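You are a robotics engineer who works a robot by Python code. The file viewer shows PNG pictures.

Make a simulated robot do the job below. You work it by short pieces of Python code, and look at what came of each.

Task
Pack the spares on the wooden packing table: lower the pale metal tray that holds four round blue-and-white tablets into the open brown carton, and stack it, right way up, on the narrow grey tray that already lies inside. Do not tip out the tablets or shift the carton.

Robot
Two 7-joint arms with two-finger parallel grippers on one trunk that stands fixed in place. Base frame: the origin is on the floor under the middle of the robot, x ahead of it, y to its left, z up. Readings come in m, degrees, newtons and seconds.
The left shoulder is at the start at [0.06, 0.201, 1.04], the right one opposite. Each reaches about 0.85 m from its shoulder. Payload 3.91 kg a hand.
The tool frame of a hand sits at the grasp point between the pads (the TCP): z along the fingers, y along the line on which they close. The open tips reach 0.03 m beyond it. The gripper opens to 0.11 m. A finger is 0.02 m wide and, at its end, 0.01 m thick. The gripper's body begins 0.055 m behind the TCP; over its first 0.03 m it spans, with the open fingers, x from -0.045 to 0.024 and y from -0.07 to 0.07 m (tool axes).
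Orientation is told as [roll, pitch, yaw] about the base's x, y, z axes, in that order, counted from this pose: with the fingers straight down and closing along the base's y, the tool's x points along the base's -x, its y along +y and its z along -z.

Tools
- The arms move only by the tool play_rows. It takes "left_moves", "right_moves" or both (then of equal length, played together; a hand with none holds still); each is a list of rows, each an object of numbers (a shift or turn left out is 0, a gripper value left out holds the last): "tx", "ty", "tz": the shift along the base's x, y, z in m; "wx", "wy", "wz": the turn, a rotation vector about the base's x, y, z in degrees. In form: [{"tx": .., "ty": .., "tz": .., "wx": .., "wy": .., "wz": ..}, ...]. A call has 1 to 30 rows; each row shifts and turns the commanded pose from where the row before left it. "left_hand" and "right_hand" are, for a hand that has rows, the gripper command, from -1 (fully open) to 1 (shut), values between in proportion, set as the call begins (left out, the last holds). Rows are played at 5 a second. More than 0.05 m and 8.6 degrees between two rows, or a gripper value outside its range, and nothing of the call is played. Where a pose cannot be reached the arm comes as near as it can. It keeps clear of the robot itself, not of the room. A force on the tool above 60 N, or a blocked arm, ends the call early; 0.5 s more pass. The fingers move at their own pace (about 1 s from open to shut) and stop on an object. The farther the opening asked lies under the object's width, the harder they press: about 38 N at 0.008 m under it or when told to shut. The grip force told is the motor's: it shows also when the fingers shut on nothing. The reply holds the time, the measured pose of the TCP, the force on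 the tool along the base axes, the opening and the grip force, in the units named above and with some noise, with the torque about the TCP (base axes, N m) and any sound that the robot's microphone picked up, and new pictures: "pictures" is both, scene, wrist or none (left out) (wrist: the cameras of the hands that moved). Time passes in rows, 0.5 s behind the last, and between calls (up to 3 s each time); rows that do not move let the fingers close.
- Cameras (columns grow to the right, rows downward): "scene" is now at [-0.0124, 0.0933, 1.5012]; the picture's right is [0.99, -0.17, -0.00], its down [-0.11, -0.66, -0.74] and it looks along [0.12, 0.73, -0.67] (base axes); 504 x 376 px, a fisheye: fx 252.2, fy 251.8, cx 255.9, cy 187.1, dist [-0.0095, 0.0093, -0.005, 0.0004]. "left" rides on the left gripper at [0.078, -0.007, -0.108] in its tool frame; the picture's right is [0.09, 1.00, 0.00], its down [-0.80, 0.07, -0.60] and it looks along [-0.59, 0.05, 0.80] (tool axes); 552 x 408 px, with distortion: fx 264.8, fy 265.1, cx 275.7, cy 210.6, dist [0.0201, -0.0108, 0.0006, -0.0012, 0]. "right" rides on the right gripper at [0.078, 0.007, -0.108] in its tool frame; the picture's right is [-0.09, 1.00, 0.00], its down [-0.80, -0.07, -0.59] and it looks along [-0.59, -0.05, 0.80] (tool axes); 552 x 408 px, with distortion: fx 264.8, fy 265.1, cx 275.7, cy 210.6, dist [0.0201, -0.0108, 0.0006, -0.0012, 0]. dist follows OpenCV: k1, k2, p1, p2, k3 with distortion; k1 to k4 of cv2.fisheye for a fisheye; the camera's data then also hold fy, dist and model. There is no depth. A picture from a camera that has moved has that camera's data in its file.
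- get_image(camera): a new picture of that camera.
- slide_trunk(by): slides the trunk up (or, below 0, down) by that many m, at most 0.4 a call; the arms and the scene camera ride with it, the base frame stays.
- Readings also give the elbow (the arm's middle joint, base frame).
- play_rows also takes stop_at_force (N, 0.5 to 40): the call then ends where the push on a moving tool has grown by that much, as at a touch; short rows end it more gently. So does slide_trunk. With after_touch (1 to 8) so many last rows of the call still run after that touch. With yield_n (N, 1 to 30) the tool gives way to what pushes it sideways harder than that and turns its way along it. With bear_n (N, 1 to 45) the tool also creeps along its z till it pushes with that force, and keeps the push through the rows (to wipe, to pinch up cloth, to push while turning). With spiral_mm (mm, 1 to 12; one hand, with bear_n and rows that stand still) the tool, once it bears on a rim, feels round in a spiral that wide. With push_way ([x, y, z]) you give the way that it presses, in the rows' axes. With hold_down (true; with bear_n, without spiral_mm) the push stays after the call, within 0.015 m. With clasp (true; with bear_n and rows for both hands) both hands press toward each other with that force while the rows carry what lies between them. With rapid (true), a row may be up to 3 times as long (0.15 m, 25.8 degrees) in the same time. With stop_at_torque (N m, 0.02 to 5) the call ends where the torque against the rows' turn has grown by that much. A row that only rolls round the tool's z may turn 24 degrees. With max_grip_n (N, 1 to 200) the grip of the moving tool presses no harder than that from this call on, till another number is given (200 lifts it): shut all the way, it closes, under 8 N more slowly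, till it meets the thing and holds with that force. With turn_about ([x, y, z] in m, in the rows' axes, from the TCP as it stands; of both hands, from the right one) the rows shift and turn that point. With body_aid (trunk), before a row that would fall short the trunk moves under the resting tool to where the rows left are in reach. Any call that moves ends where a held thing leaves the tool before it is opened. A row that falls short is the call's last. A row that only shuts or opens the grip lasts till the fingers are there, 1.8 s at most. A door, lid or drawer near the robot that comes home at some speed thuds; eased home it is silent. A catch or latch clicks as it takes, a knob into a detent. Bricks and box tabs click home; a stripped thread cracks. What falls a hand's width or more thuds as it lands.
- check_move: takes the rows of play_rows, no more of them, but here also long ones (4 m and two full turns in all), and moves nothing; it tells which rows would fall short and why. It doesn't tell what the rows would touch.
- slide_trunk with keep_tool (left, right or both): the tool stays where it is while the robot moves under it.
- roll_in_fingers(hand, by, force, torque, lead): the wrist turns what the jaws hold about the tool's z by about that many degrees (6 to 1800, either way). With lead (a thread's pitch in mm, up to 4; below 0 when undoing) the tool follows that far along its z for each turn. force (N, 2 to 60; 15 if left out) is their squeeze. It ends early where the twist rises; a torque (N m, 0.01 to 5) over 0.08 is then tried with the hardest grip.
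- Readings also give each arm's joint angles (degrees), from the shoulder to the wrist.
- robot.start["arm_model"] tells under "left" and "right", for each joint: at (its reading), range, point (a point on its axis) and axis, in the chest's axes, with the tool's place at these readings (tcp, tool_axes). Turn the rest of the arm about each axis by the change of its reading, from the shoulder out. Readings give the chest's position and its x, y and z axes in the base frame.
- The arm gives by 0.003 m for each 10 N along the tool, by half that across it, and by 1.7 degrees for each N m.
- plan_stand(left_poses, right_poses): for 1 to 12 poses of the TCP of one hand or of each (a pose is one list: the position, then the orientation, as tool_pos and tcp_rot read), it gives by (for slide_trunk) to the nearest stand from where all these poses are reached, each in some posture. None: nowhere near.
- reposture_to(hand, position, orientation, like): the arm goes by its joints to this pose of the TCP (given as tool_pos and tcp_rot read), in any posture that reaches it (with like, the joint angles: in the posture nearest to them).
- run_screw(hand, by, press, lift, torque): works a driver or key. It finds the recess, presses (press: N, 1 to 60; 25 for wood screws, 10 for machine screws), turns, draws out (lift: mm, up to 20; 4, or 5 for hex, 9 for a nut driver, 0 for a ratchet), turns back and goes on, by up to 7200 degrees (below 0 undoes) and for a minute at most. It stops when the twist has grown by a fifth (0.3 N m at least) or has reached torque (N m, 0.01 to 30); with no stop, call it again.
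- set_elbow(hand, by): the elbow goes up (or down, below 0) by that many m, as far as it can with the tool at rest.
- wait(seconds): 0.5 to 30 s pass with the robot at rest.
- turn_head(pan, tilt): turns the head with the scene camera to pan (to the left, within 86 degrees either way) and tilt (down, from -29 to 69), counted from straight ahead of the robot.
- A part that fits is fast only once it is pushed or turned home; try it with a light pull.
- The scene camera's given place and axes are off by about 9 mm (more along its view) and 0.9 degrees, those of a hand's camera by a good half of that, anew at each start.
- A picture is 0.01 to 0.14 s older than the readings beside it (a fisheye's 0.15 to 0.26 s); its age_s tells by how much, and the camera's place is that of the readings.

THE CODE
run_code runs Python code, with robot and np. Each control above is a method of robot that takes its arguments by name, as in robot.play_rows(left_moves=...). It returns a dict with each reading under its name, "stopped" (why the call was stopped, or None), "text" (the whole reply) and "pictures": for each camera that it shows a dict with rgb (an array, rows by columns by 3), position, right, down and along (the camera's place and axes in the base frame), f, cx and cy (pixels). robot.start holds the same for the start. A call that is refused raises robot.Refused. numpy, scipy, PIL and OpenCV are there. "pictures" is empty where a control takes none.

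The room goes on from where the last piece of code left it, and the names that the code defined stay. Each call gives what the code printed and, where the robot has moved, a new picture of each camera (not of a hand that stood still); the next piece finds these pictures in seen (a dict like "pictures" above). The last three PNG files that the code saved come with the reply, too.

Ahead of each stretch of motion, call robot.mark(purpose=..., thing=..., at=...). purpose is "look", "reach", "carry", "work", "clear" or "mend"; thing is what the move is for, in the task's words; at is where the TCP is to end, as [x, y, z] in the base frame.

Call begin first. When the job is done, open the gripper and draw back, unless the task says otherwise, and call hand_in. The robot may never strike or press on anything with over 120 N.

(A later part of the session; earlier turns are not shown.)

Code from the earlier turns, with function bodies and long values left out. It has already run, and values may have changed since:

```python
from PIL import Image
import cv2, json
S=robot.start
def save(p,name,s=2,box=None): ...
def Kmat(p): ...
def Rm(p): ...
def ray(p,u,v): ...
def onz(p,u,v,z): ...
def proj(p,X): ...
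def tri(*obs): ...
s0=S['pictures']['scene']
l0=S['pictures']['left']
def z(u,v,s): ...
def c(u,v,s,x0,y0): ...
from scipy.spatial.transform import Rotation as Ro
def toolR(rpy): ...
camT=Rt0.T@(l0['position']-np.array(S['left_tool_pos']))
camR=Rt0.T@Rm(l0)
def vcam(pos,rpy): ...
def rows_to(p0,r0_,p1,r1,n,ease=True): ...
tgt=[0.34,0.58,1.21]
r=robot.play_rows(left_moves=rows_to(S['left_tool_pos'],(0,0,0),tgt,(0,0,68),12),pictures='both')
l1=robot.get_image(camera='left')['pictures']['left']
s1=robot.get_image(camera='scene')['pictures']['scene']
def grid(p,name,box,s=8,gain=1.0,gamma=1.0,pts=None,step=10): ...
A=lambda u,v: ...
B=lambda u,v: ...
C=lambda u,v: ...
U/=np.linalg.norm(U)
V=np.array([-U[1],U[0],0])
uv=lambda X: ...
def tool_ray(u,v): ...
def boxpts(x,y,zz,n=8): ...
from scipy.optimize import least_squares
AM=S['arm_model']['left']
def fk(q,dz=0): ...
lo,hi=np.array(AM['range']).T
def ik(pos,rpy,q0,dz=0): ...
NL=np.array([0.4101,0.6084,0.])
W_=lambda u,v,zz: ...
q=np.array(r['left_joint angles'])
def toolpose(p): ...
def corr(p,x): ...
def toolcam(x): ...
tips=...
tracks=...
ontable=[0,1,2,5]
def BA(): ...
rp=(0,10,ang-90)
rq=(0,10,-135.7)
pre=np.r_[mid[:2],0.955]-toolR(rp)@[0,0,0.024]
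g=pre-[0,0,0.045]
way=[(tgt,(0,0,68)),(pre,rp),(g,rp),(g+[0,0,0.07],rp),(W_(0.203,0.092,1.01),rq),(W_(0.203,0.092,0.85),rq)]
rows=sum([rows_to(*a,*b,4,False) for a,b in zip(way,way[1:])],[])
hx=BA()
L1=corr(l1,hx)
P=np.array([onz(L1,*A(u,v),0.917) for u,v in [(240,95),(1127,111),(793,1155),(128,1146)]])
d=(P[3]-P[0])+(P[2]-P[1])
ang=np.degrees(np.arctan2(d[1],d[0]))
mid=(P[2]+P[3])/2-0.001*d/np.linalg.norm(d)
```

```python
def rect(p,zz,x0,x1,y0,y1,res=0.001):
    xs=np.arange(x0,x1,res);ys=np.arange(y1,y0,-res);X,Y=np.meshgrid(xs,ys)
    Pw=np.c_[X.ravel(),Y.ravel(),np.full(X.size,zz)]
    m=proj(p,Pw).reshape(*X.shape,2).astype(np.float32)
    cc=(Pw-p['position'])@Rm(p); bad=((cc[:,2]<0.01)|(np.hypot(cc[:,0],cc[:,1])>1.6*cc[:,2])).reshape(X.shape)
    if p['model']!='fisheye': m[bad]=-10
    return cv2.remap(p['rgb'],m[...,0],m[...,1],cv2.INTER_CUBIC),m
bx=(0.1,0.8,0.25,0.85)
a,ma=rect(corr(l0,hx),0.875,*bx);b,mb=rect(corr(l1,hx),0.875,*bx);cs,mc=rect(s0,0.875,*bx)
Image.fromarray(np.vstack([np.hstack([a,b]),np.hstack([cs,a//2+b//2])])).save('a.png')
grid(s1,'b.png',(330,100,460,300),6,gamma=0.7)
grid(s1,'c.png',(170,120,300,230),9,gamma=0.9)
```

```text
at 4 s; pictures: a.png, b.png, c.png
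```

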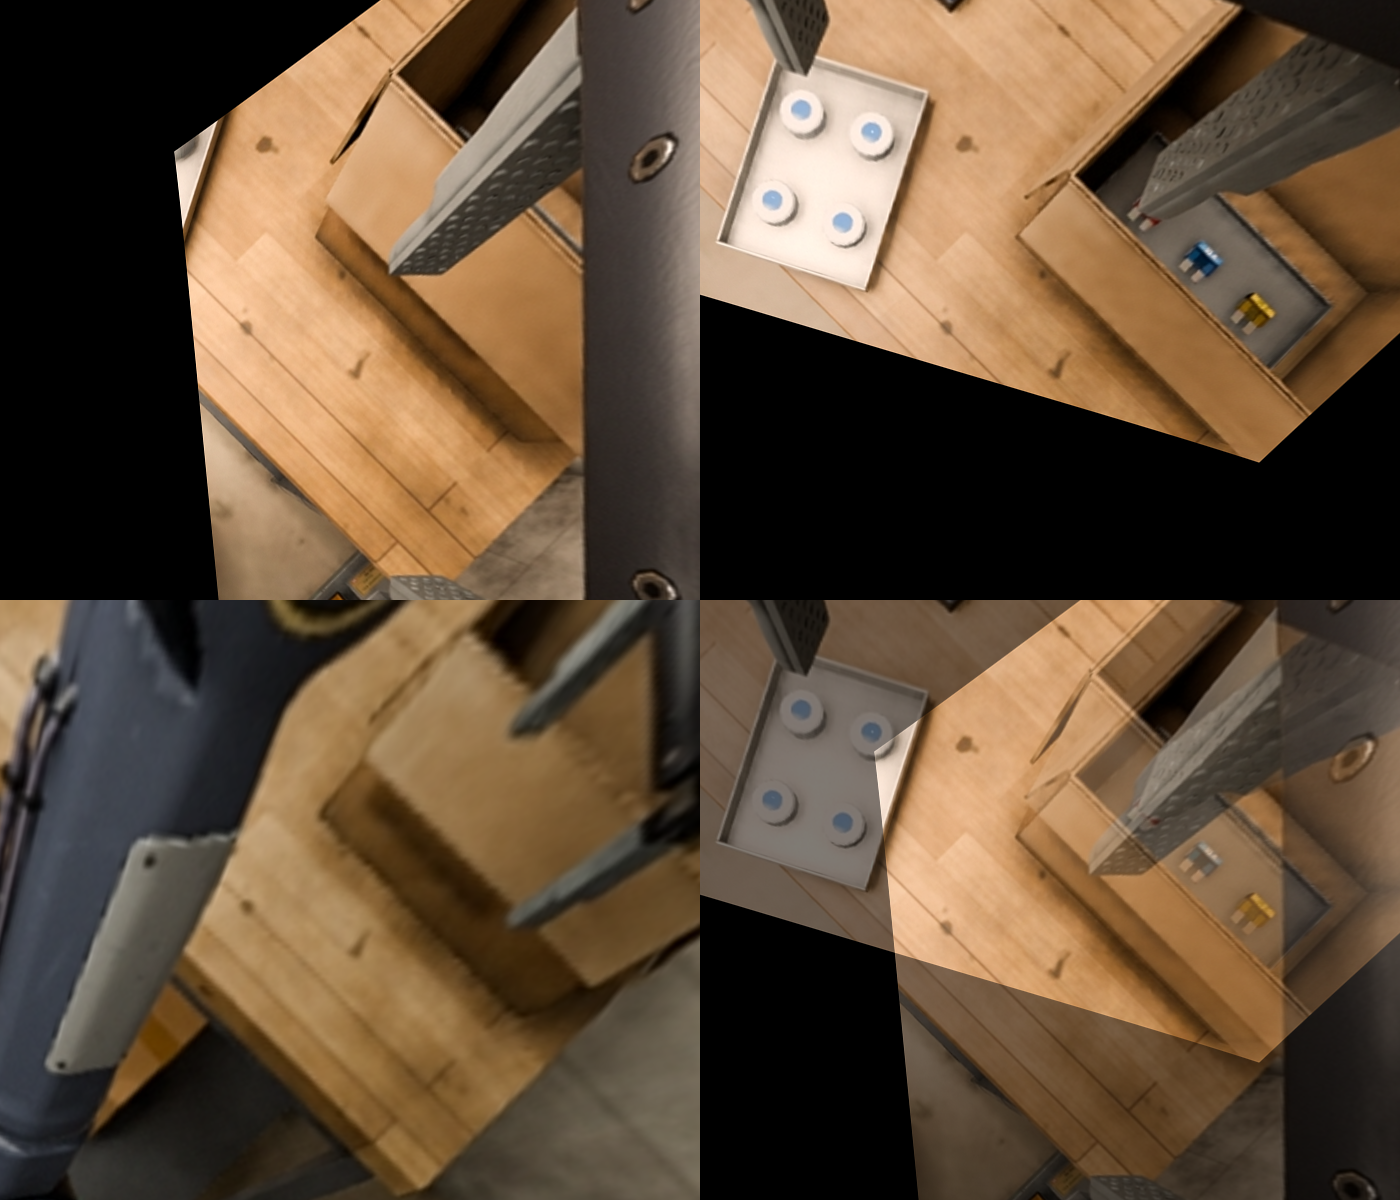

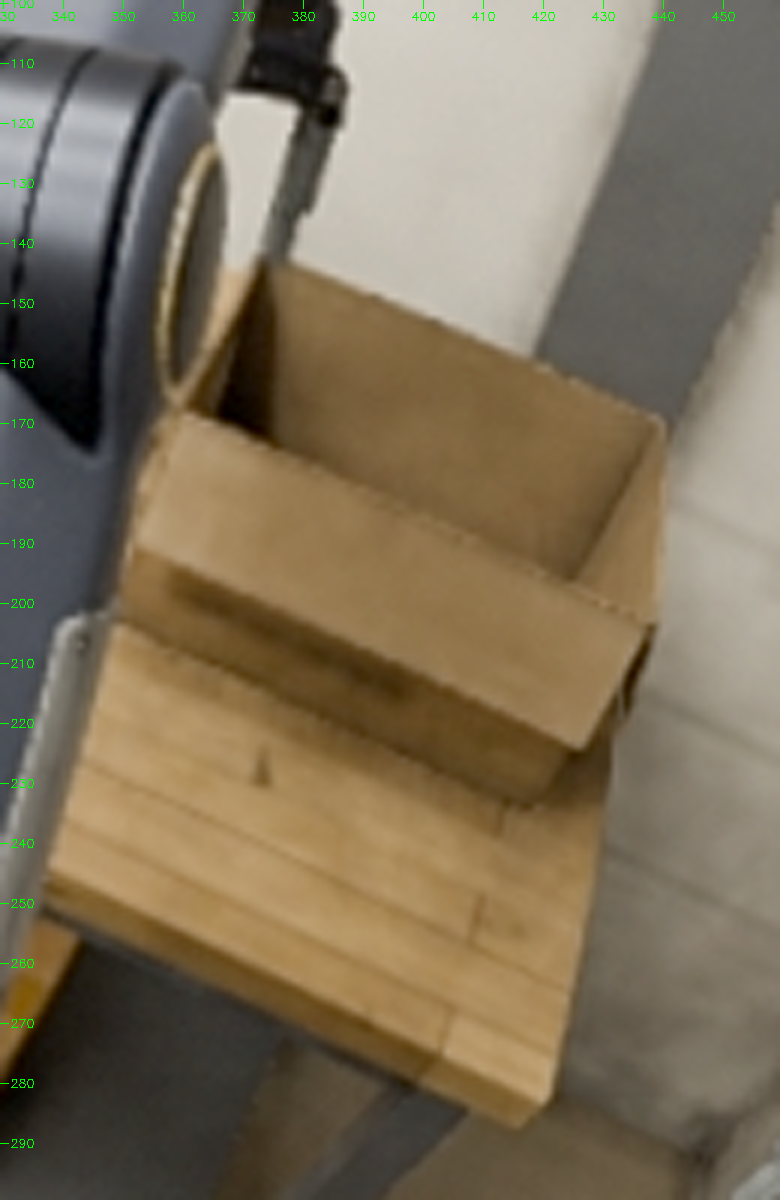

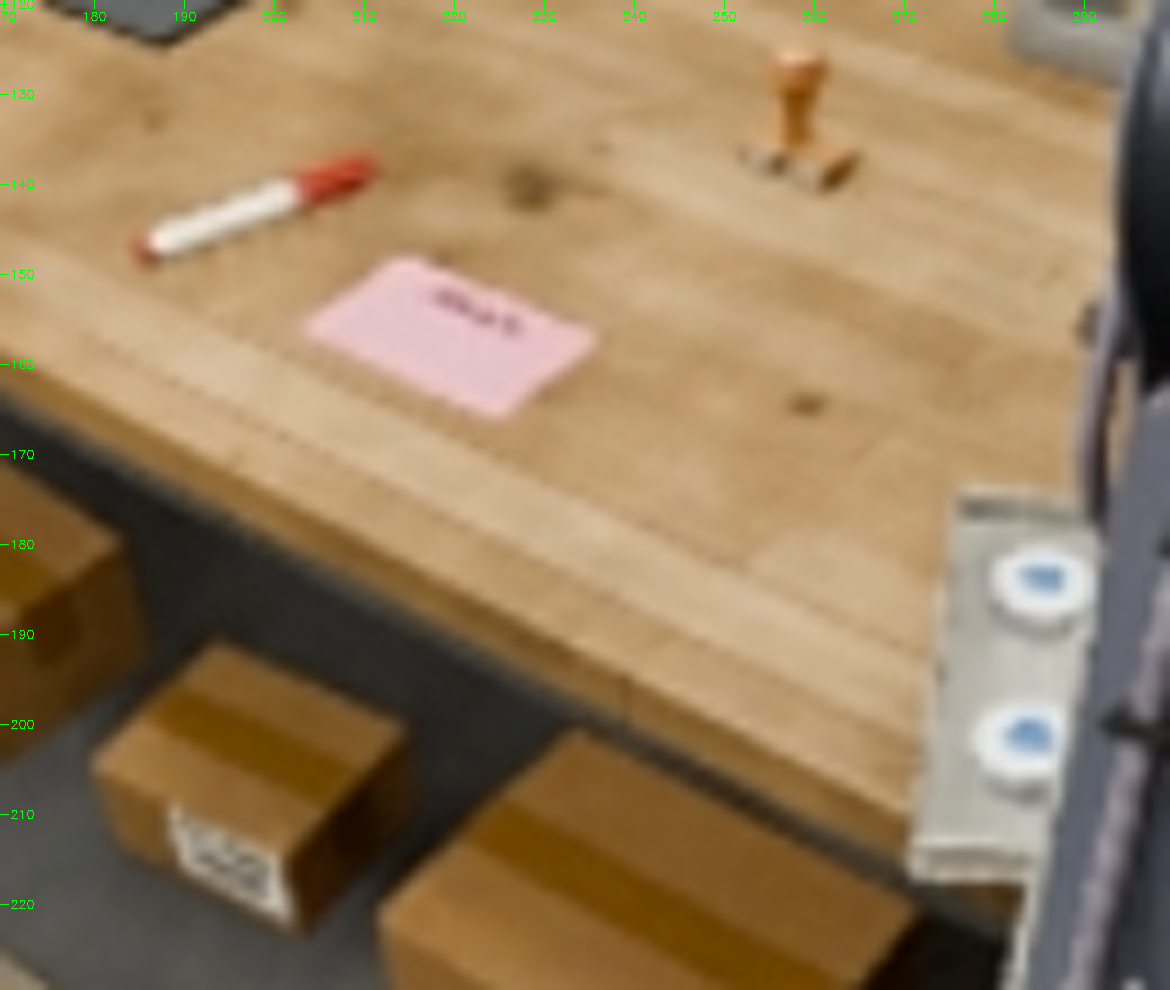

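```python
rp=(0,10,-17.6)
pre=np.array([0.259,0.764,0.95])-toolR(rp)@[0,0,0.024]
robot.mark(purpose="reach",thing="pale metal tray with four tablets",at=pre.tolist())
r=robot.play_rows(left_moves=rows_to(tgt,(0,0,68),pre,rp,15),left_hand=0.55)
print(r['text'])
cur=(pre,rp)
g2=robot.get_image(camera='left');l2=g2['pictures']['left']; s2=robot.get_image(camera='scene')['pictures']['scene']
print(g2['text'],pre,toolpose(l2))
save(l2,'left.png',3); grid(s2,'scene.png',(240,70,460,260),6,gamma=0.7)
```

```text
clock: 7.1
left_tool_pos: [0.2634, 0.7611, 0.9722]
left_tcp_rot: [-0.2, 9.9, -17.3]
left_wrist_force: [-0.5, -0.2, -1.1]
left_torque: [-0.02, -0.01, 0.02]
left_finger_gap: 0.025
left_finger_force: 0.1
left_joint angles: [59.4, 40.4, -10.4, 39.2, -11.0, 83.7, -82.4]
left_elbow: [0.1722, 0.467, 1.2172]
right_tool_pos: [0.3717, 0.0574, 1.1586]
right_tcp_rot: [-0.1, 0.1, 0.1]
right_wrist_force: [-0.2, 0.2, 0.7]
right_torque: [0.0, -0.01, -0.02]
right_finger_gap: 0.1103
right_finger_force: 0.2
right_joint angles: [-58.4, 30.4, -15.6, 74.7, -6.4, 90.0, 44.7]
right_elbow: [0.1518, -0.1633, 1.365]
left joints allow a turn about the tool's z of: [90.0, -270.0]
trunk travel left (down, up): [-0.484, 0.106]
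chest position: [0.0016, 0.0024, 1.0402]
chest axes: [[1.0, 0.0, -0.0013], [0.0, 1.0, -0.0018], [0.0013, 0.0018, 1.0]]
head pan, tilt: [80.3, 42.1]
taken [0.263  0.7627 0.9736] (array([0.2627, 0.7614, 0.9732]), array([[-0.9397,  0.2983, -0.1672],
       [ 0.2942,  0.9545,  0.0493],
       [ 0.1743, -0.0029, -0.9847]]))
at 7 s; pictures: scene, left, left.png, scene.png
```

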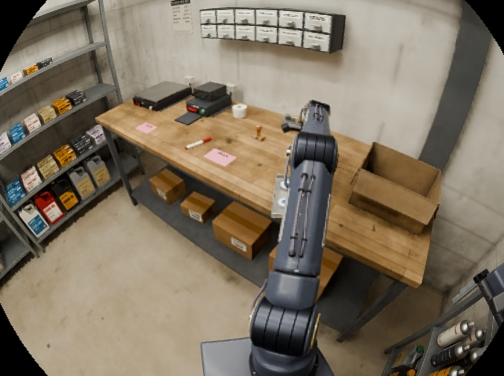

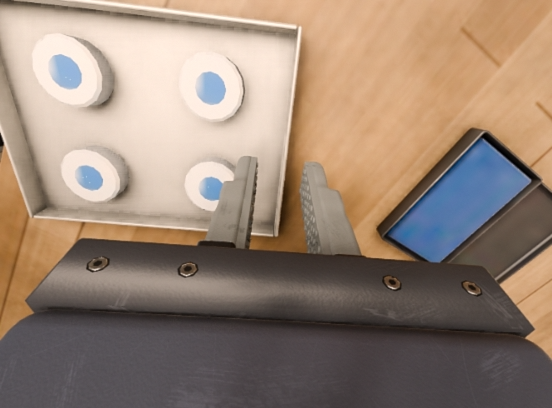

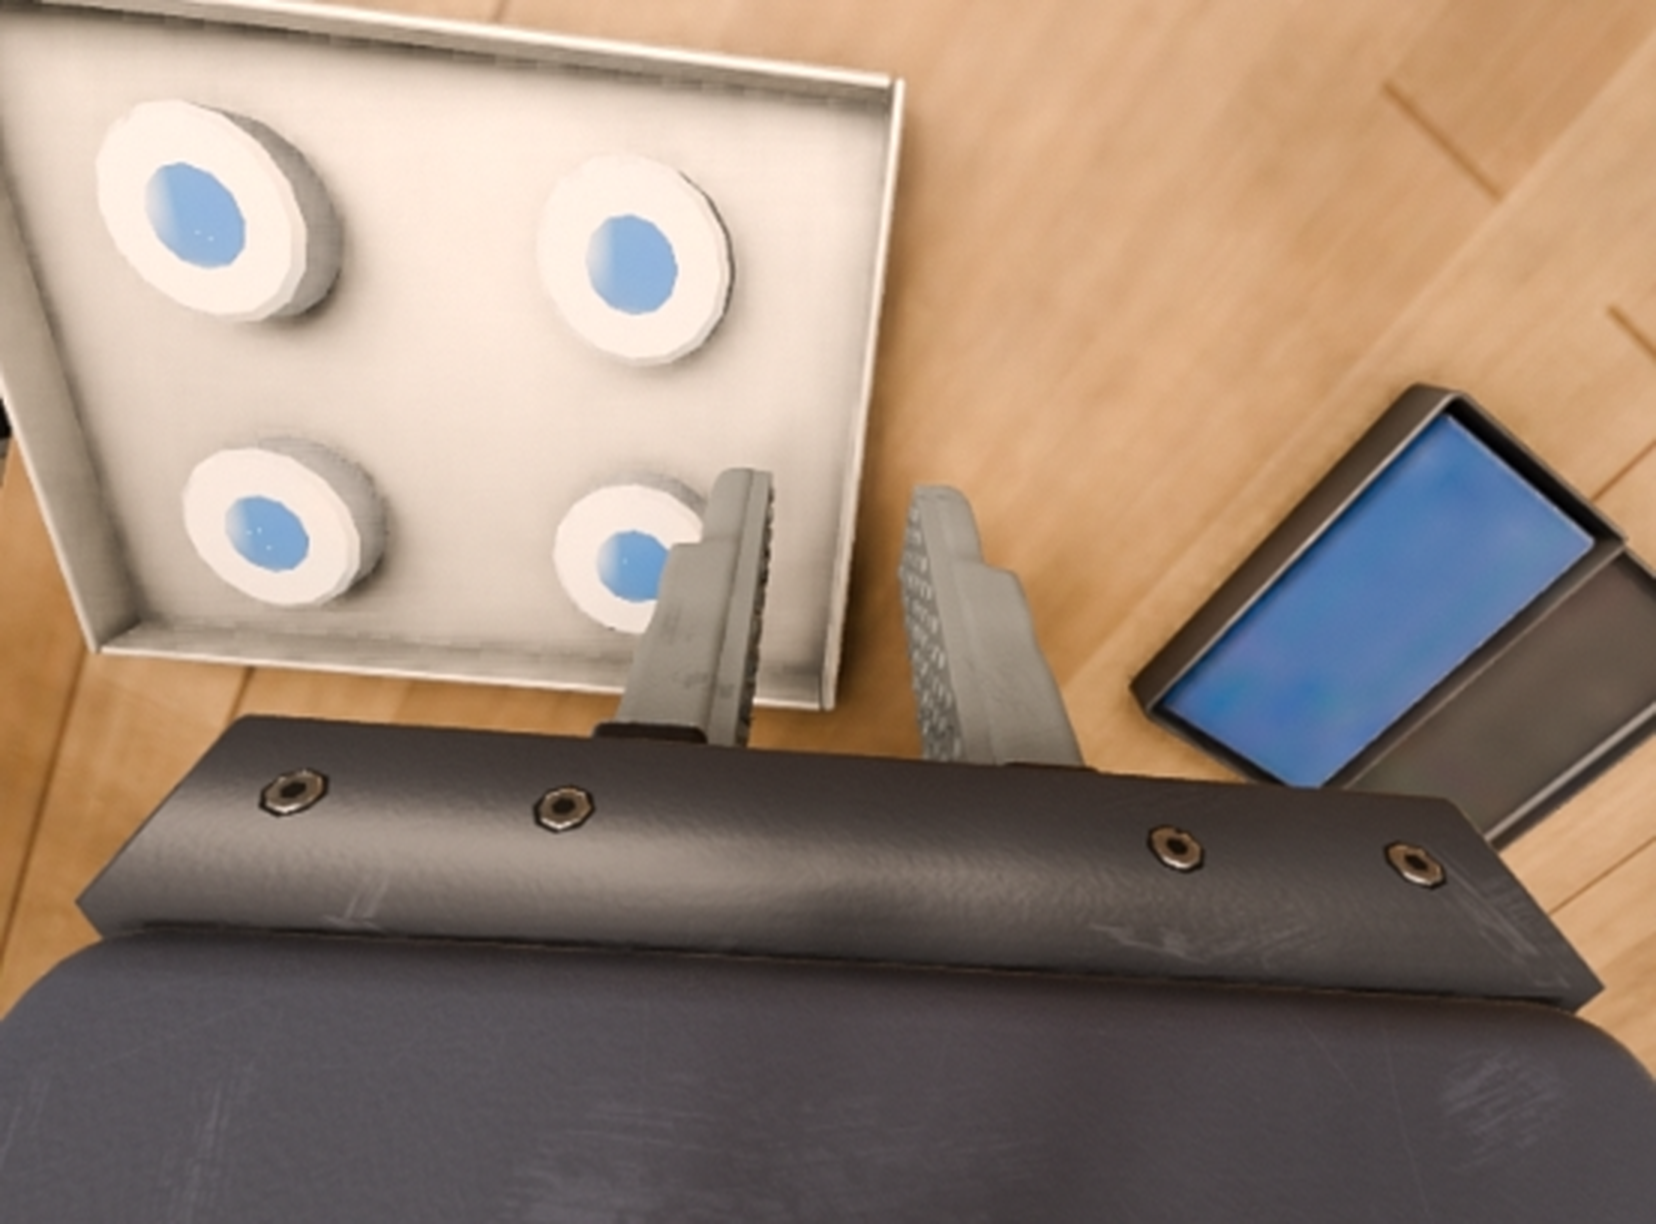

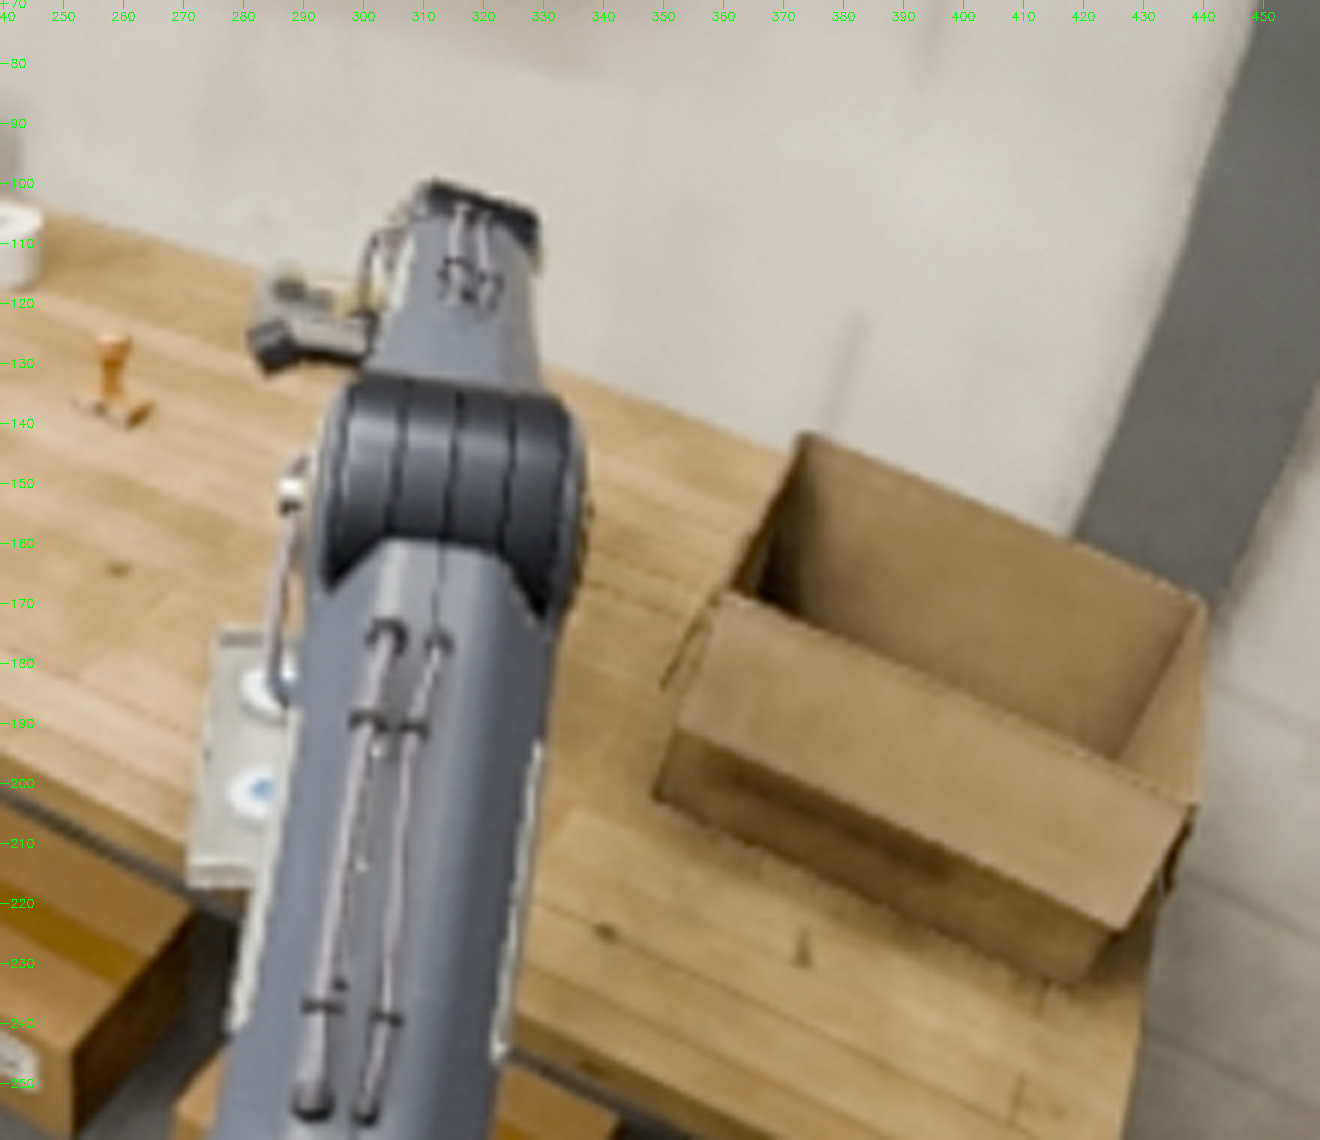

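```python
Z=lambda u,v:z(u,v,3)
tips+= [((1,-.0125),Z(773,473)),((1,.0125),Z(915,486)),((-1,.0125),Z(898,573))]
tracks+=[[(l1,*A(240,95)),(l2,*Z(90,653))],[(l1,*A(128,1146)),(l2,*Z(833,711))],
 [(l1,*A(420,451)),(l2,*Z(266,533))],[(l1,*A(805,458)),(l2,*Z(195,214))],[(l1,*A(680,924)),(l2,*Z(632,264))],[(l1,*A(343,918)),(l2,*Z(634,566))],
 [(l1,*A(148,1103)),(l2,*Z(822,672))][:0],
 [(l1,*Z(1343,463)),(l2,*Z(492,20))][:0],
 [(l1,*Z(1047,708)),(l2,*Z(1449,415))],[(l1,*Z(929,652)),(l2,*Z(1160,706))]]
tracks=[t for t in tracks if t]
def pert(p,e):
    q=dict(p);q['position']=p['position']+e[:3];q['right'],q['down'],q['along']=(Ro.from_rotvec(e[3:]).as_matrix()@Rm(p)).T;return q
def BA(views,extra=None):
    X0=np.array([tri(*t)[0] for t in tracks]).ravel();nv=len(views);k=11+6*nv
    idx=lambda p:[i for i,w in enumerate(views) if w is p][0]
    def f(y):
        x=y[:6];hw,bw,bz,tz,tl=y[6:11];E=y[11:k].reshape(-1,6);X=y[k:].reshape(-1,3);tc=toolcam(x)
        cs=[pert(corr(p,x),e) for p,e in zip(views,E)]
        e=[x[:3]/0.003,x[3:]/np.radians(0.35),[(hw-0.01)/0.0005,(bz+0.055)/0.002,(tl-0.03)/0.0005],E[:,:3].ravel()/0.0007,E[:,3:].ravel()/np.radians(0.12)]
        for (sx,yy),px in tips: e.append((proj(tc,[sx*hw,yy,tl])[0]-px)/0.5)
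        e.append((proj(tc,[0.024,-bw,bz])[0]-(79,238))/1);e.append((proj(tc,[0.024,bw,bz])[0]-(484,265))/1)
        for t,Xi in zip(tracks,X):
            for p,u,v in t: e.append((proj(cs[idx(p)],Xi)[0]-(u,v))/0.5)
        e.append((X[ontable,2]-tz)/0.0003)
        if extra: e.append(extra(tz,X))
        return np.concatenate(e)
    s=least_squares(f,np.r_[np.zeros(6),0.01,0.058,-0.055,0.9,0.03,np.zeros(6*nv),X0],x_scale=0.001,loss='soft_l1',f_scale=2)
    sd=np.sqrt(np.diag(np.linalg.inv(s.jac.T@s.jac)))
    print('dT',s.x[:3],'dR',np.degrees(s.x[3:6]),'hw,bw,bz,table,tip',s.x[6:11],'sd table',sd[9],'rms',np.sqrt(np.mean(s.fun**2)));print(s.x[k:].reshape(-1,3));print(s.fun.round(1))
    return s.x[:6],[pert(corr(p,s.x[:6]),e) for p,e in zip(views,s.x[11:k].reshape(-1,6))],s.x[k:].reshape(-1,3)
hx,(L0,L1,L2),X=BA([l0,l1,l2])
zt=X[6:8,2].mean()
P=np.array([onz(L2,*Z(u,v),zt) for u,v in [(90,653),(833,711),(905,78)]]);print(P,np.linalg.norm(np.diff(P,axis=0),axis=1),np.degrees(np.arctan2(*(P[1]-P[0])[1::-1])),np.degrees(np.arctan2(*(P[1]-P[2])[1::-1])))
print('inner rim',onz(L2,*Z(100,647),zt),onz(L2,*Z(822,704),zt),onz(L2,*Z(893,88),zt))
for dz in (0.014,0.018,0.022): print(dz,onz(L2,*Z(143,620),zt-dz),onz(L2,*Z(822,672),zt-dz))
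```

```text
dT [-0.0042 -0.0028  0.0028] dR [ 0.1566 -0.1118 -0.394 ] hw,bw,bz,table,tip [ 0.0095  0.053  -0.055   0.8706  0.0299] sd table 0.0056839413263152375 rms 0.7122616511968864
[[0.3461 0.5248 0.8706]
 [0.3643 0.7102 0.8706]
 [0.4435 0.5787 0.8706]
 [0.4183 0.6167 1.0346]
 [0.3987 0.5929 0.9627]
 [0.3651 0.6219 0.8706]
 [0.2675 0.5592 0.8982]
 [0.3271 0.7483 0.8988]
 [0.2461 0.6226 0.8998]
 [0.1795 0.6439 0.8995]
 [0.2068 0.7293 0.8999]
 [0.2732 0.7079 0.9   ]
 [0.2794 0.9111 0.8929]
 [0.3491 0.8406 0.8925]]
[-1.4 -0.9  0.9  0.4 -0.3 -1.1 -1.  -0.  -0.2 -0.7  0.2 -0.2  0.1 -0.1
  0.5  0.6 -0.1 -0.3  0.   0.6  0.2  0.3 -0.1  0.2 -0.1 -0.1  0.3  0.6
  0.9 -0.5  0.9  0.4  0.3  0.2  0.6  1.6 -0.5 -2.9 -1.  -1.6 -1.2  0.4
 -0.8  0.3  0.9  0.3 -0.4  0.3  0.4  0.8  0.1 -0.2  0.3  0.4  0.4 -0.6
  0.   0.5 -0.1 -0.1  0.4 -3.9  0.4  0.4 -1.7 -0.7 -0.2  0.3 -0.3  0.2
 -0.1  0.1  0.1  0.2 -0.3  0.1  0.1  0.3 -0.2  0.1  0.1 -0.1  0.  -0.
 -0.   0.  -0.   0.   0.   0.2 -0.2  0.1  0.1 -0.   0.  -0.  -0.  -0.3
  1.3 -0.4 -0.3 -0.1  0.   0.1 -0. ]
[[0.2673 0.5595 0.8985]
 [0.3272 0.7483 0.8985]
 [0.1861 0.7921 0.8985]] [0.198  0.1478] 72.40782615576836 -17.26480688565436
inner rim [0.2663 0.5631 0.8985] [0.3243 0.7457 0.8985] [0.1872 0.7895 0.8985]
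0.014 [0.2654 0.5645 0.8845] [0.322  0.7462 0.8845]
0.018 [0.2665 0.5605 0.8805] [0.3242 0.7458 0.8805]
0.022 [0.2676 0.5565 0.8765] [0.3264 0.7453 0.8765]
at 7 s; pictures: none, as the robot has not moved
```

```python
def tool_of(Lc,x=None):
    x=hx if x is None else x
    Rw=Rm(Lc)@(Ro.from_rotvec(x[3:6]).as_matrix()@camR).T; return Lc['position']-Rw@(camT+x[:3]),Rw
t2,R2=tool_of(L2)
mid=(P[1]+P[2])/2-0.0011*np.array([0.3,0.954,0])
want=mid-R2@[0,0,0.023]; want[2]=0.921
goal=cur[0]+(want-t2); print(t2,want,goal)
def brief(r): print({k:r[k] for k in r if k in('stopped','clock') or (k.startswith('left_') and k!='left_elbow') or 'sound' in k})
robot.mark(purpose="reach",thing="pale metal tray with four tablets",at=[float(goal[0]),float(goal[1]),0.913])
r=robot.play_rows(left_moves=rows_to(*cur,goal,rp,6));brief(r)
l3=robot.get_image(camera='left')['pictures']['left']
if r['stopped'] is None and abs(r['left_wrist_force'][2])<2.5:
    r=robot.play_rows(left_moves=[{'tz':-0.001}]*16,stop_at_force=2.5);print(r['text'])
l4=robot.get_image(camera='left')['pictures']['left'];save(l4,'left.png',3)
```

```text
[0.2631 0.7614 0.973 ] [0.2601 0.768  0.921 ] [0.26   0.7694 0.9216]
{'stopped': None, 'clock': 8.7, 'left_tool_pos': [0.2605, 0.7688, 0.921], 'left_tcp_rot': [-0.2, 9.9, -17.3], 'left_wrist_force': [0.3, 0.5, -0.4], 'left_torque': [0.07, 0.01, -0.01], 'left_finger_gap': 0.025, 'left_finger_force': 0.1, 'left_joint angles': [60.9, 43.9, -10.3, 41.5, -10.6, 77.7, -82.1]}
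clock: 11.1
left_tool_pos: [0.2588, 0.7692, 0.9142]
left_tcp_rot: [-0.2, 9.9, -17.3]
left_wrist_force: [-0.5, -0.9, 0.9]
left_torque: [-0.05, 0.01, 0.02]
left_finger_gap: 0.0252
left_finger_force: 0.4
left_joint angles: [61.2, 44.4, -10.2, 41.9, -10.5, 76.7, -82.1]
left_elbow: [0.1723, 0.4805, 1.1965]
right_tool_pos: [0.3718, 0.0575, 1.1585]
right_tcp_rot: [-0.1, 0.1, 0.1]
right_wrist_force: [0.3, -0.4, -0.9]
right_torque: [-0.01, -0.02, 0.01]
right_finger_gap: 0.1103
right_finger_force: 0.1
right_joint angles: [-58.5, 30.4, -15.6, 74.7, -6.4, 90.0, 44.7]
right_elbow: [0.1518, -0.1633, 1.365]
left joints allow a turn about the tool's z of: [100.0, -270.0]
trunk travel left (down, up): [-0.484, 0.106]
chest position: [0.0016, 0.0024, 1.0402]
chest axes: [[1.0, 0.0, -0.0013], [0.0, 1.0, -0.0018], [0.0013, 0.0018, 1.0]]
head pan, tilt: [80.3, 42.1]
stopped in row 9 (left hand): the force on the tool changed by as much as was asked; the commanded pose now lies on the row's line, as far along as the tool got
at 11 s; pictures: scene, left, left.png
```

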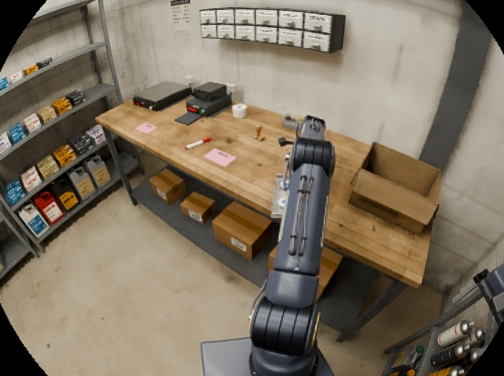

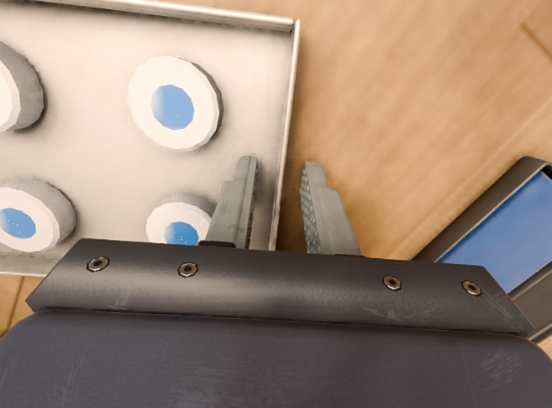

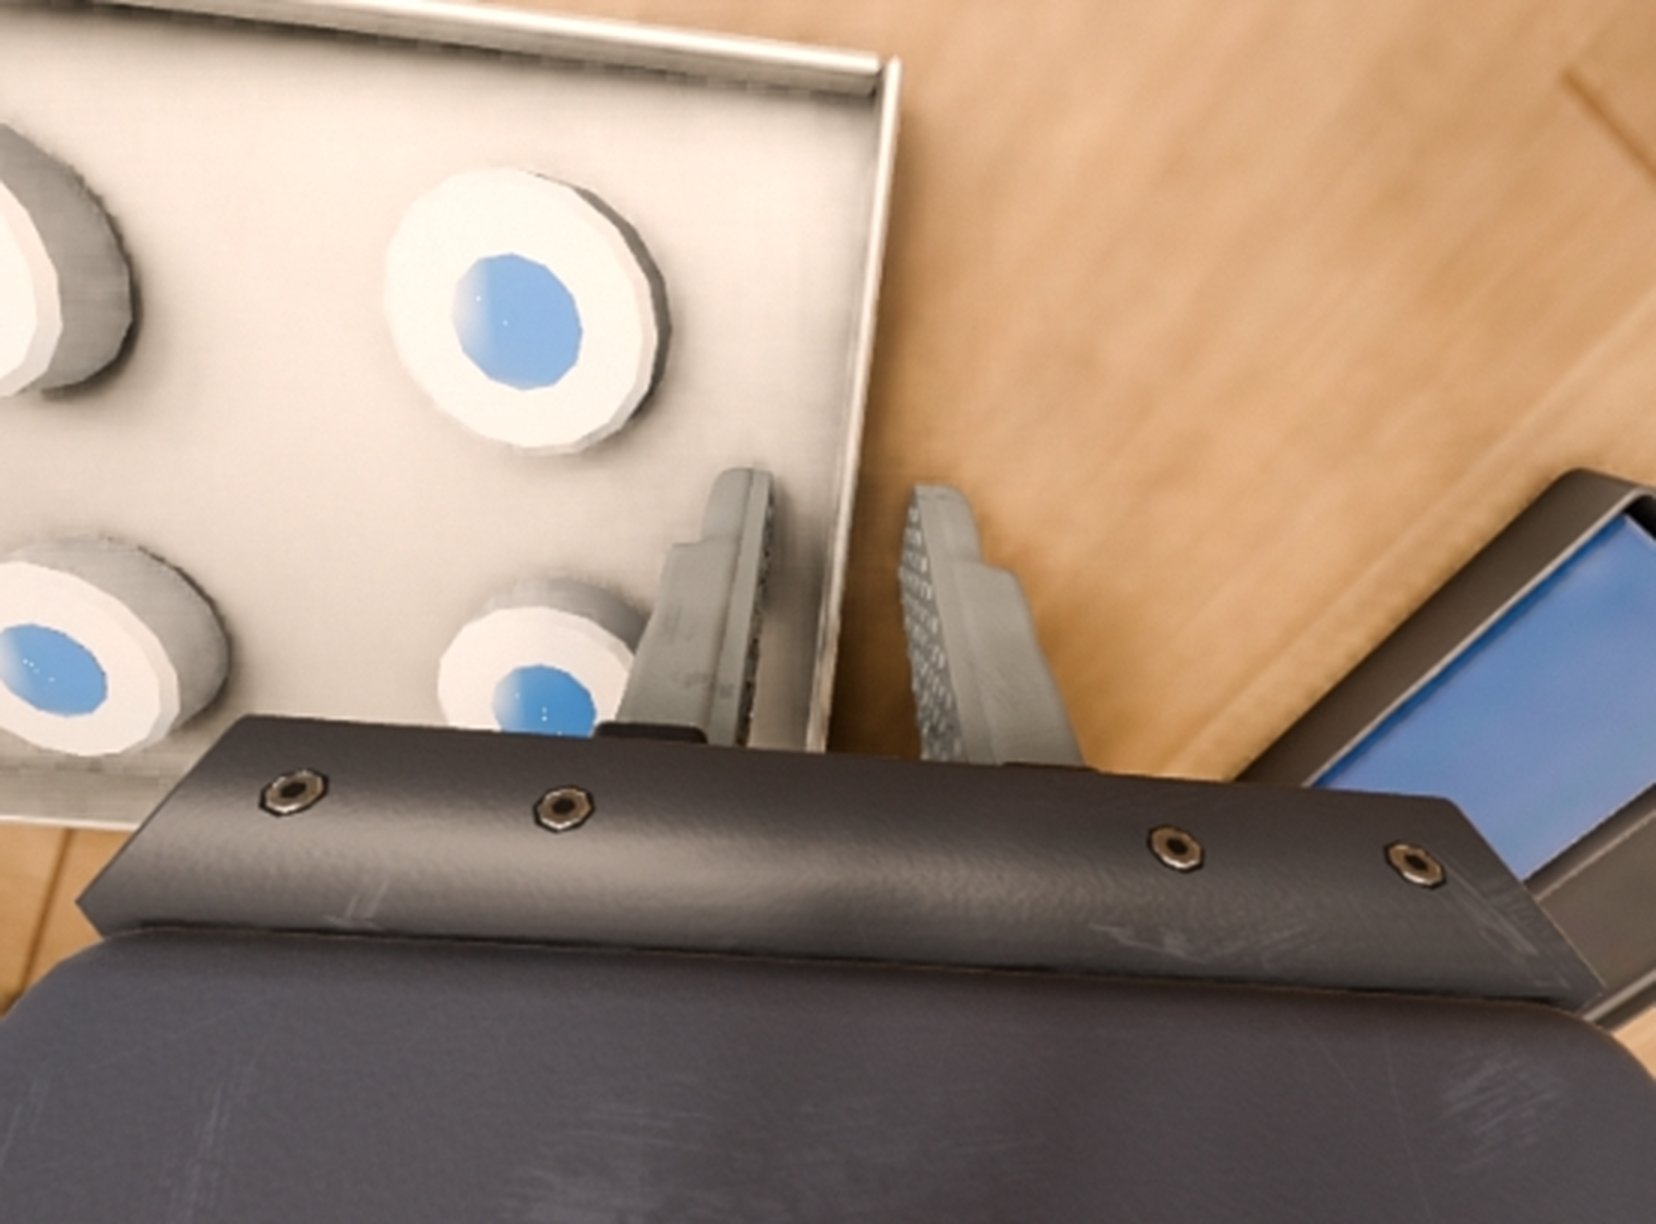

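```python
robot.mark(purpose="reach",thing="pale metal tray with four tablets",at=[0.2595,0.769,0.9148])
r=robot.play_rows(left_moves=[{'tz':0.0007},{},{},{}],left_hand=1);brief(r)
l5=robot.get_image(camera='left')['pictures']['left'];grasp=np.array(r['left_tool_pos'])
if r['left_finger_force']>20:
    robot.mark(purpose="carry",thing="pale metal tray with four tablets",at=[0.2595,0.769,0.945])
    r=robot.play_rows(left_moves=rows_to([0,0,0],rp,[0,0,0.03],rp,6));brief(r)
l6=robot.get_image(camera='left')['pictures']['left'];save(l5,'a.png',3);save(l6,'b.png',3)
```

```text
{'stopped': None, 'clock': 12.4, 'left_tool_pos': [0.2572, 0.7687, 0.9165], 'left_tcp_rot': [-0.2, 9.9, -17.5], 'left_wrist_force': [0.2, -1.2, 0.2], 'left_mean force': [-0.04, -0.73, 0.34], 'left_torque': [0.04, 0.0, -0.06], 'left_finger_gap': 0.0024, 'left_finger_force': 38.3, 'left_joint angles': [61.2, 44.3, -10.2, 42.0, -10.6, 76.7, -82.4]}
{'stopped': None, 'clock': 13.9, 'left_tool_pos': [0.2592, 0.7704, 0.9451], 'left_tcp_rot': [-0.1, 9.9, -17.5], 'left_wrist_force': [-0.2, -0.5, -0.9], 'left_torque': [-0.02, 0.0, -0.03], 'left_finger_gap': 0.0033, 'left_finger_force': 0.0, 'left_joint angles': [60.7, 42.5, -10.3, 39.7, -10.7, 80.7, -82.9]}
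at 14 s; pictures: scene, left, a.png, b.png
```

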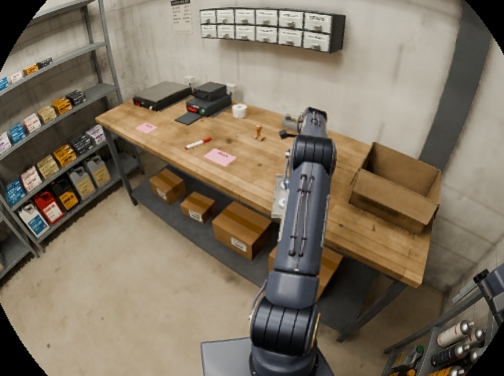

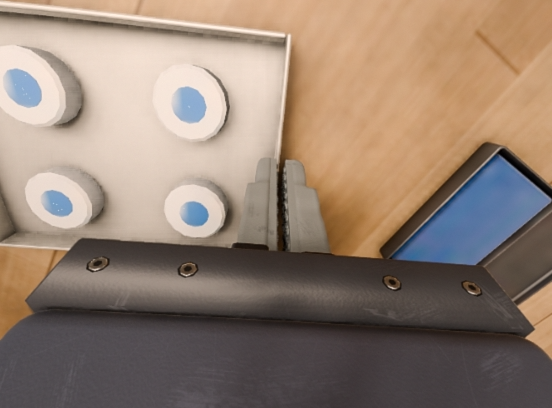

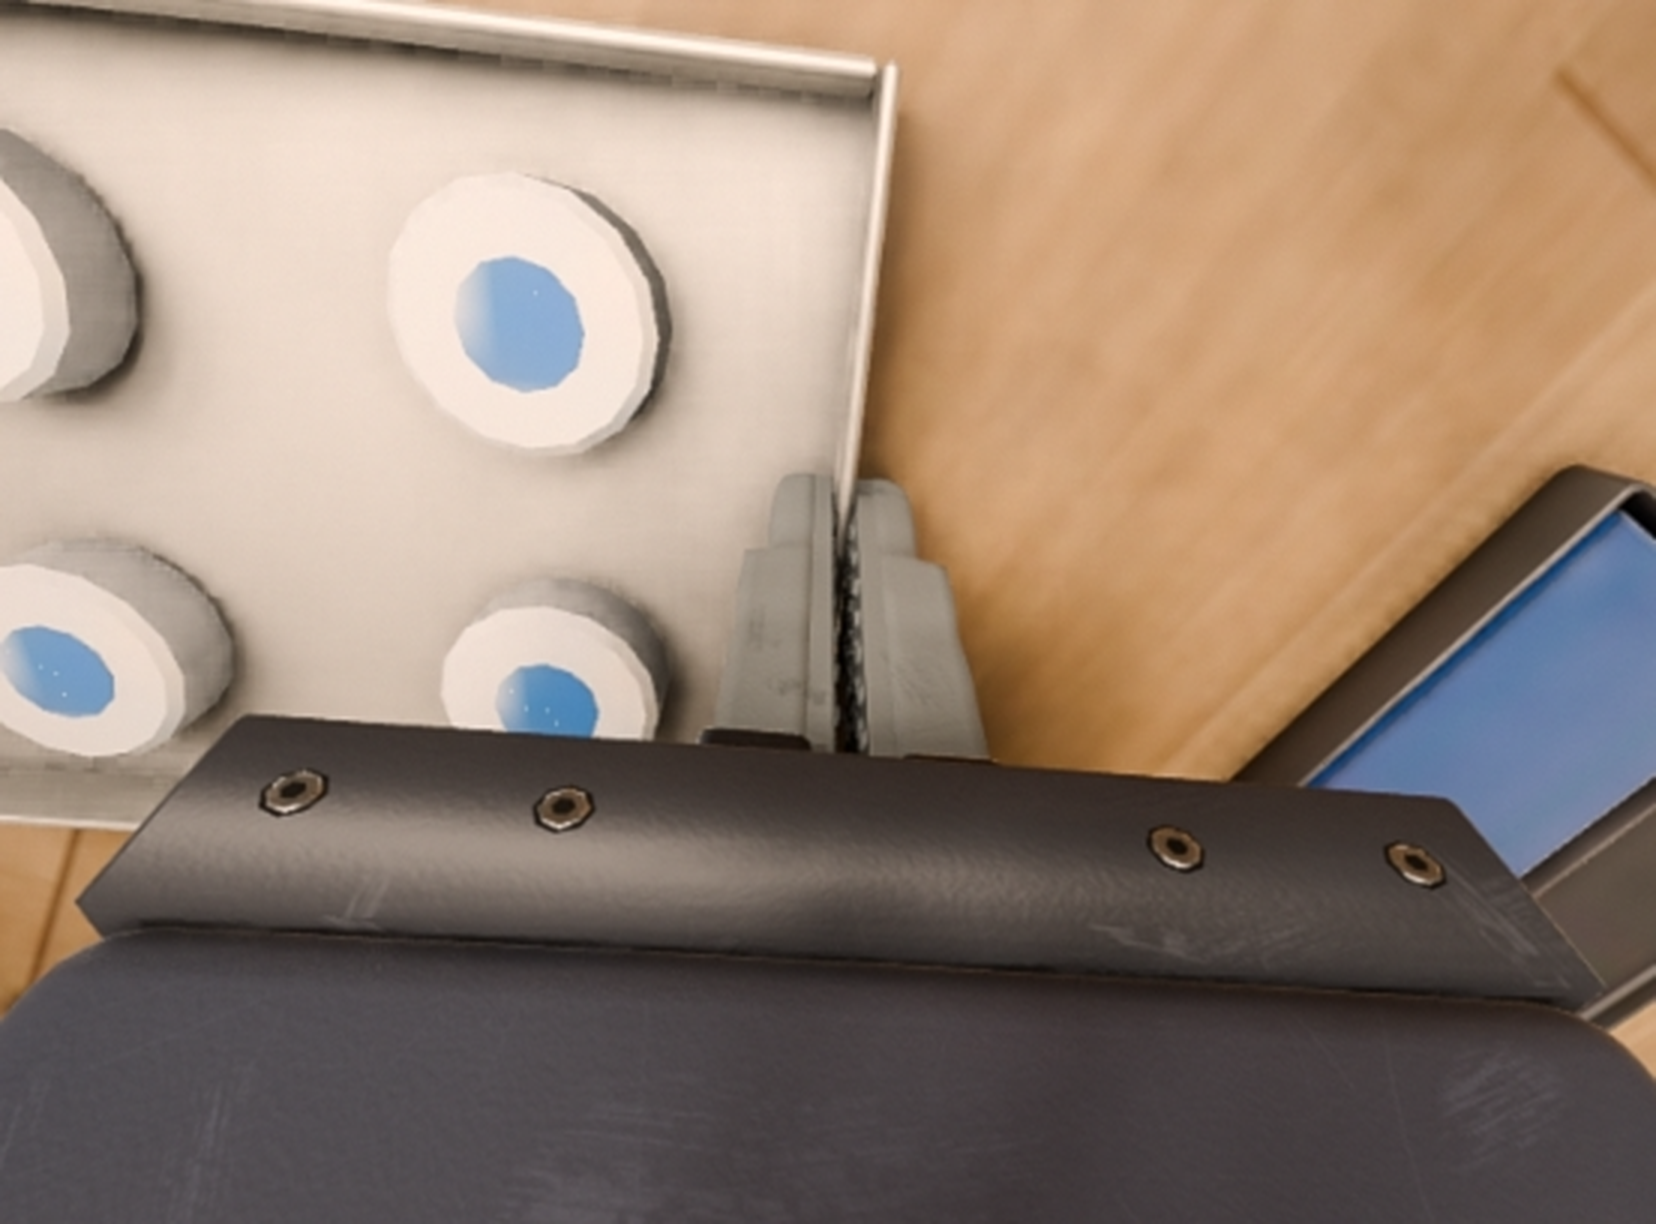

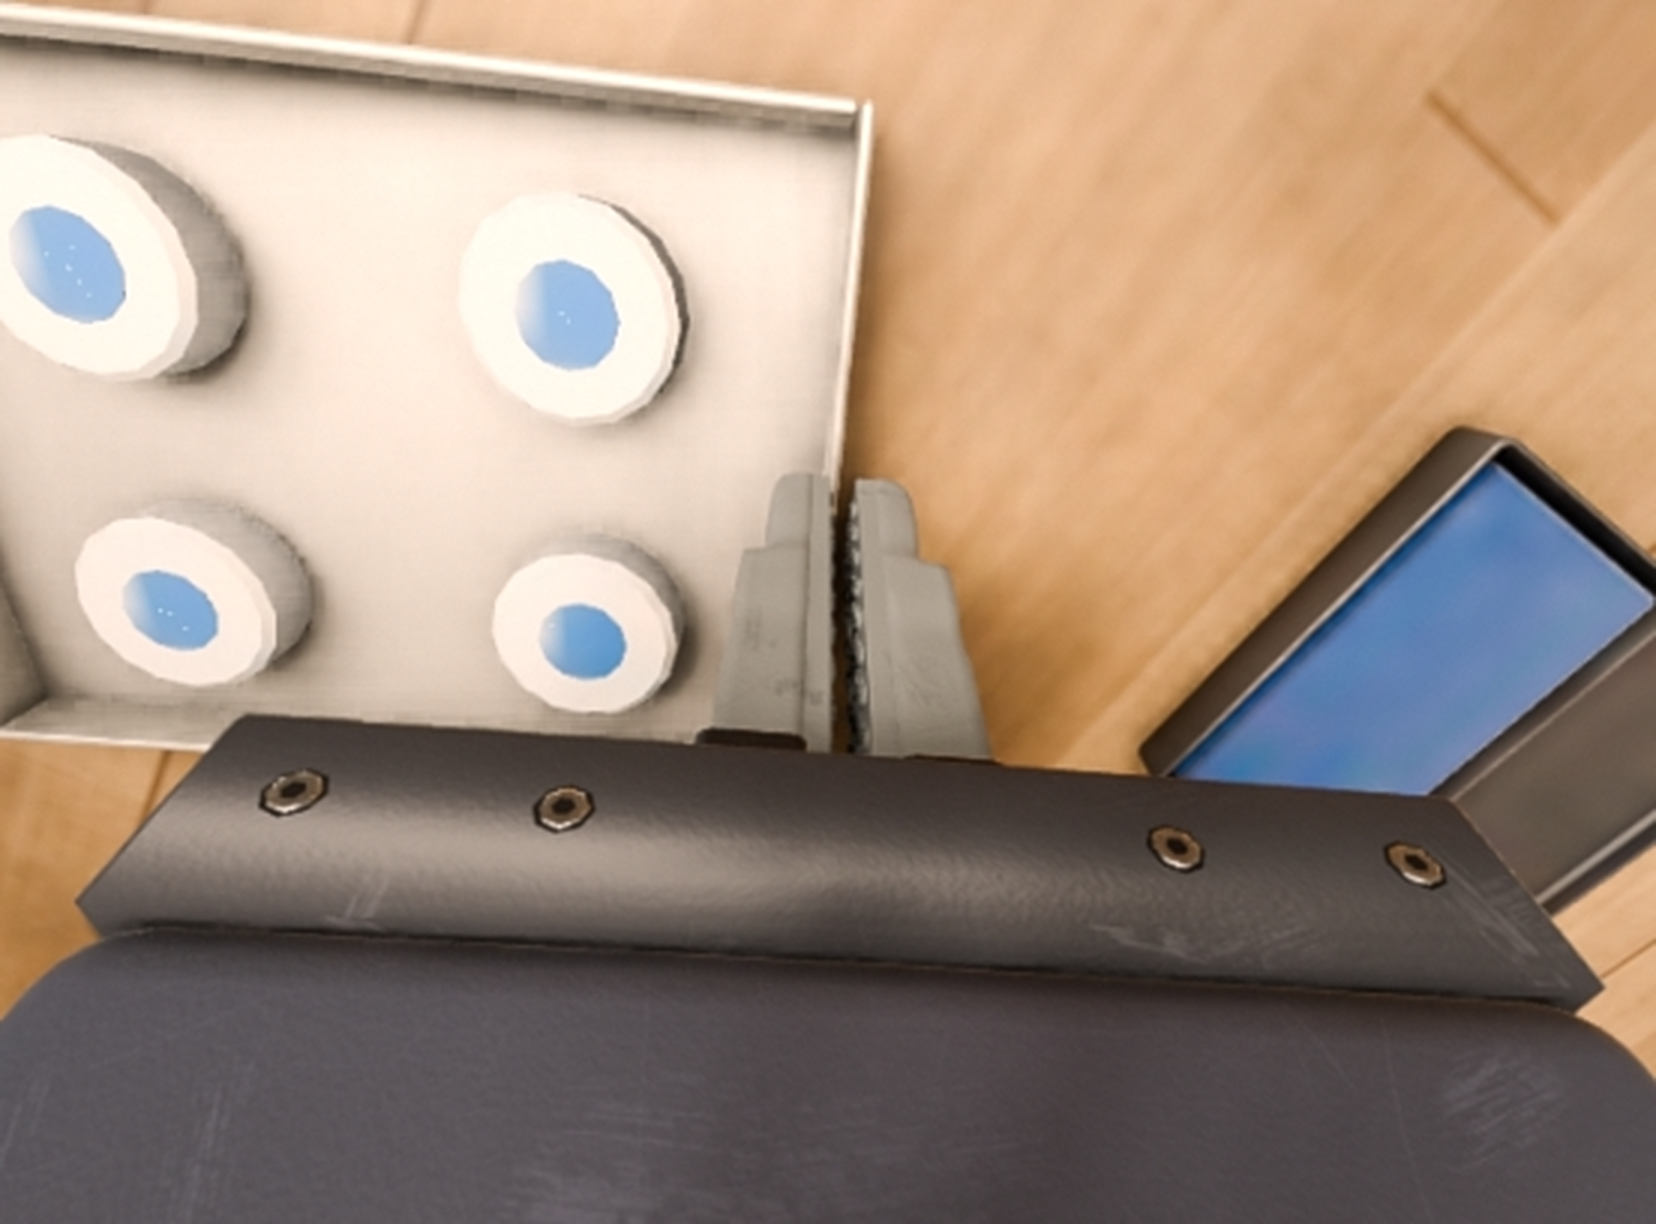

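```python
print(r['text'])
g=robot.get_image(camera='left');l7=g['pictures']['left'];print({k:v for k,v in g.items() if k!='pictures'})
L4=corr(l4,hx);L5=corr(l5,hx);L6=corr(l6,hx)
print('corner',tri((L2,*Z(905,78)),(L4,*Z(901,58))))
print('tablet',tri((L2,*Z(632,264)),(L4,*Z(517,322)),(L1,*A(680,924))),tri((L2,*Z(266,533)),(L4,*Z(50,670))),tri((L2,*Z(266,533)),(L4,*Z(50,670)),(L1,*A(420,451))))
print('plank',tri((L2,*Z(1388,88)),(L4,*Z(1568,76)),(L6,*Z(1432,97))))
print('now',onz(L6,*Z(872,102),zt),onz(L6,*Z(567,314),0.9),onz(L6,*Z(171,610),0.9),onz(L6,*Z(67,264),0.9),onz(L6,*Z(583,641),0.9))
print(tool_of(L4)[0],tool_of(L5)[0],tool_of(L6)[0])
grid(l5,'a.png',(235,130,335,260),9);grid(l7,'b.png',(235,130,335,260),9);grid(l4,'c.png',(220,130,340,260),9)
```

```text
clock: 13.9
left_tool_pos: [0.2592, 0.7704, 0.9451]
left_tcp_rot: [-0.1, 9.9, -17.5]
left_wrist_force: [-0.2, -0.5, -0.9]
left_torque: [-0.02, 0.0, -0.03]
left_finger_gap: 0.0033
left_finger_force: 0.0
left_joint angles: [60.7, 42.5, -10.3, 39.7, -10.7, 80.7, -82.9]
left_elbow: [0.1729, 0.4756, 1.2084]
right_tool_pos: [0.3718, 0.0576, 1.1585]
right_tcp_rot: [-0.1, 0.1, 0.1]
right_wrist_force: [-0.4, -0.2, 0.2]
right_torque: [0.01, 0.0, -0.01]
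right_finger_gap: 0.1103
right_finger_force: 0.1
right_joint angles: [-58.4, 30.4, -15.6, 74.7, -6.4, 90.0, 44.7]
right_elbow: [0.1518, -0.1633, 1.365]
left joints allow a turn about the tool's z of: [90.0, -270.0]
trunk travel left (down, up): [-0.484, 0.106]
chest position: [0.0016, 0.0025, 1.0402]
chest axes: [[1.0, 0.0, -0.0013], [0.0, 1.0, -0.0019], [0.0013, 0.0019, 1.0]]
head pan, tilt: [80.3, 42.1]
{'stopped': None, 'text': 'taken', 'taken': ''}
corner (array([0.1915, 0.7873, 0.9441]), [0.0005, 0.0005])
tablet (array([0.2064, 0.7295, 0.8992]), [0.0005, 0.0005, 0.0002]) (array([0.2467, 0.6194, 0.8958]), [0.0002, 0.0002]) (array([0.246 , 0.6226, 0.8991]), [0.0005, 0.0005, 0.0003])
plank (array([0.2068, 0.8977, 0.8801]), [0.0005, 0.0007, 0.0003])
now [0.1873 0.7906 0.8985] [0.2084 0.7278 0.9   ] [0.2481 0.6214 0.9   ] [0.1817 0.6425 0.9   ] [0.275  0.7067 0.9   ]
[0.2575 0.7694 0.9148] [0.2566 0.7668 0.9153] [0.2589 0.7686 0.947 ]
at 14 s; pictures: a.png, b.png, c.png
```

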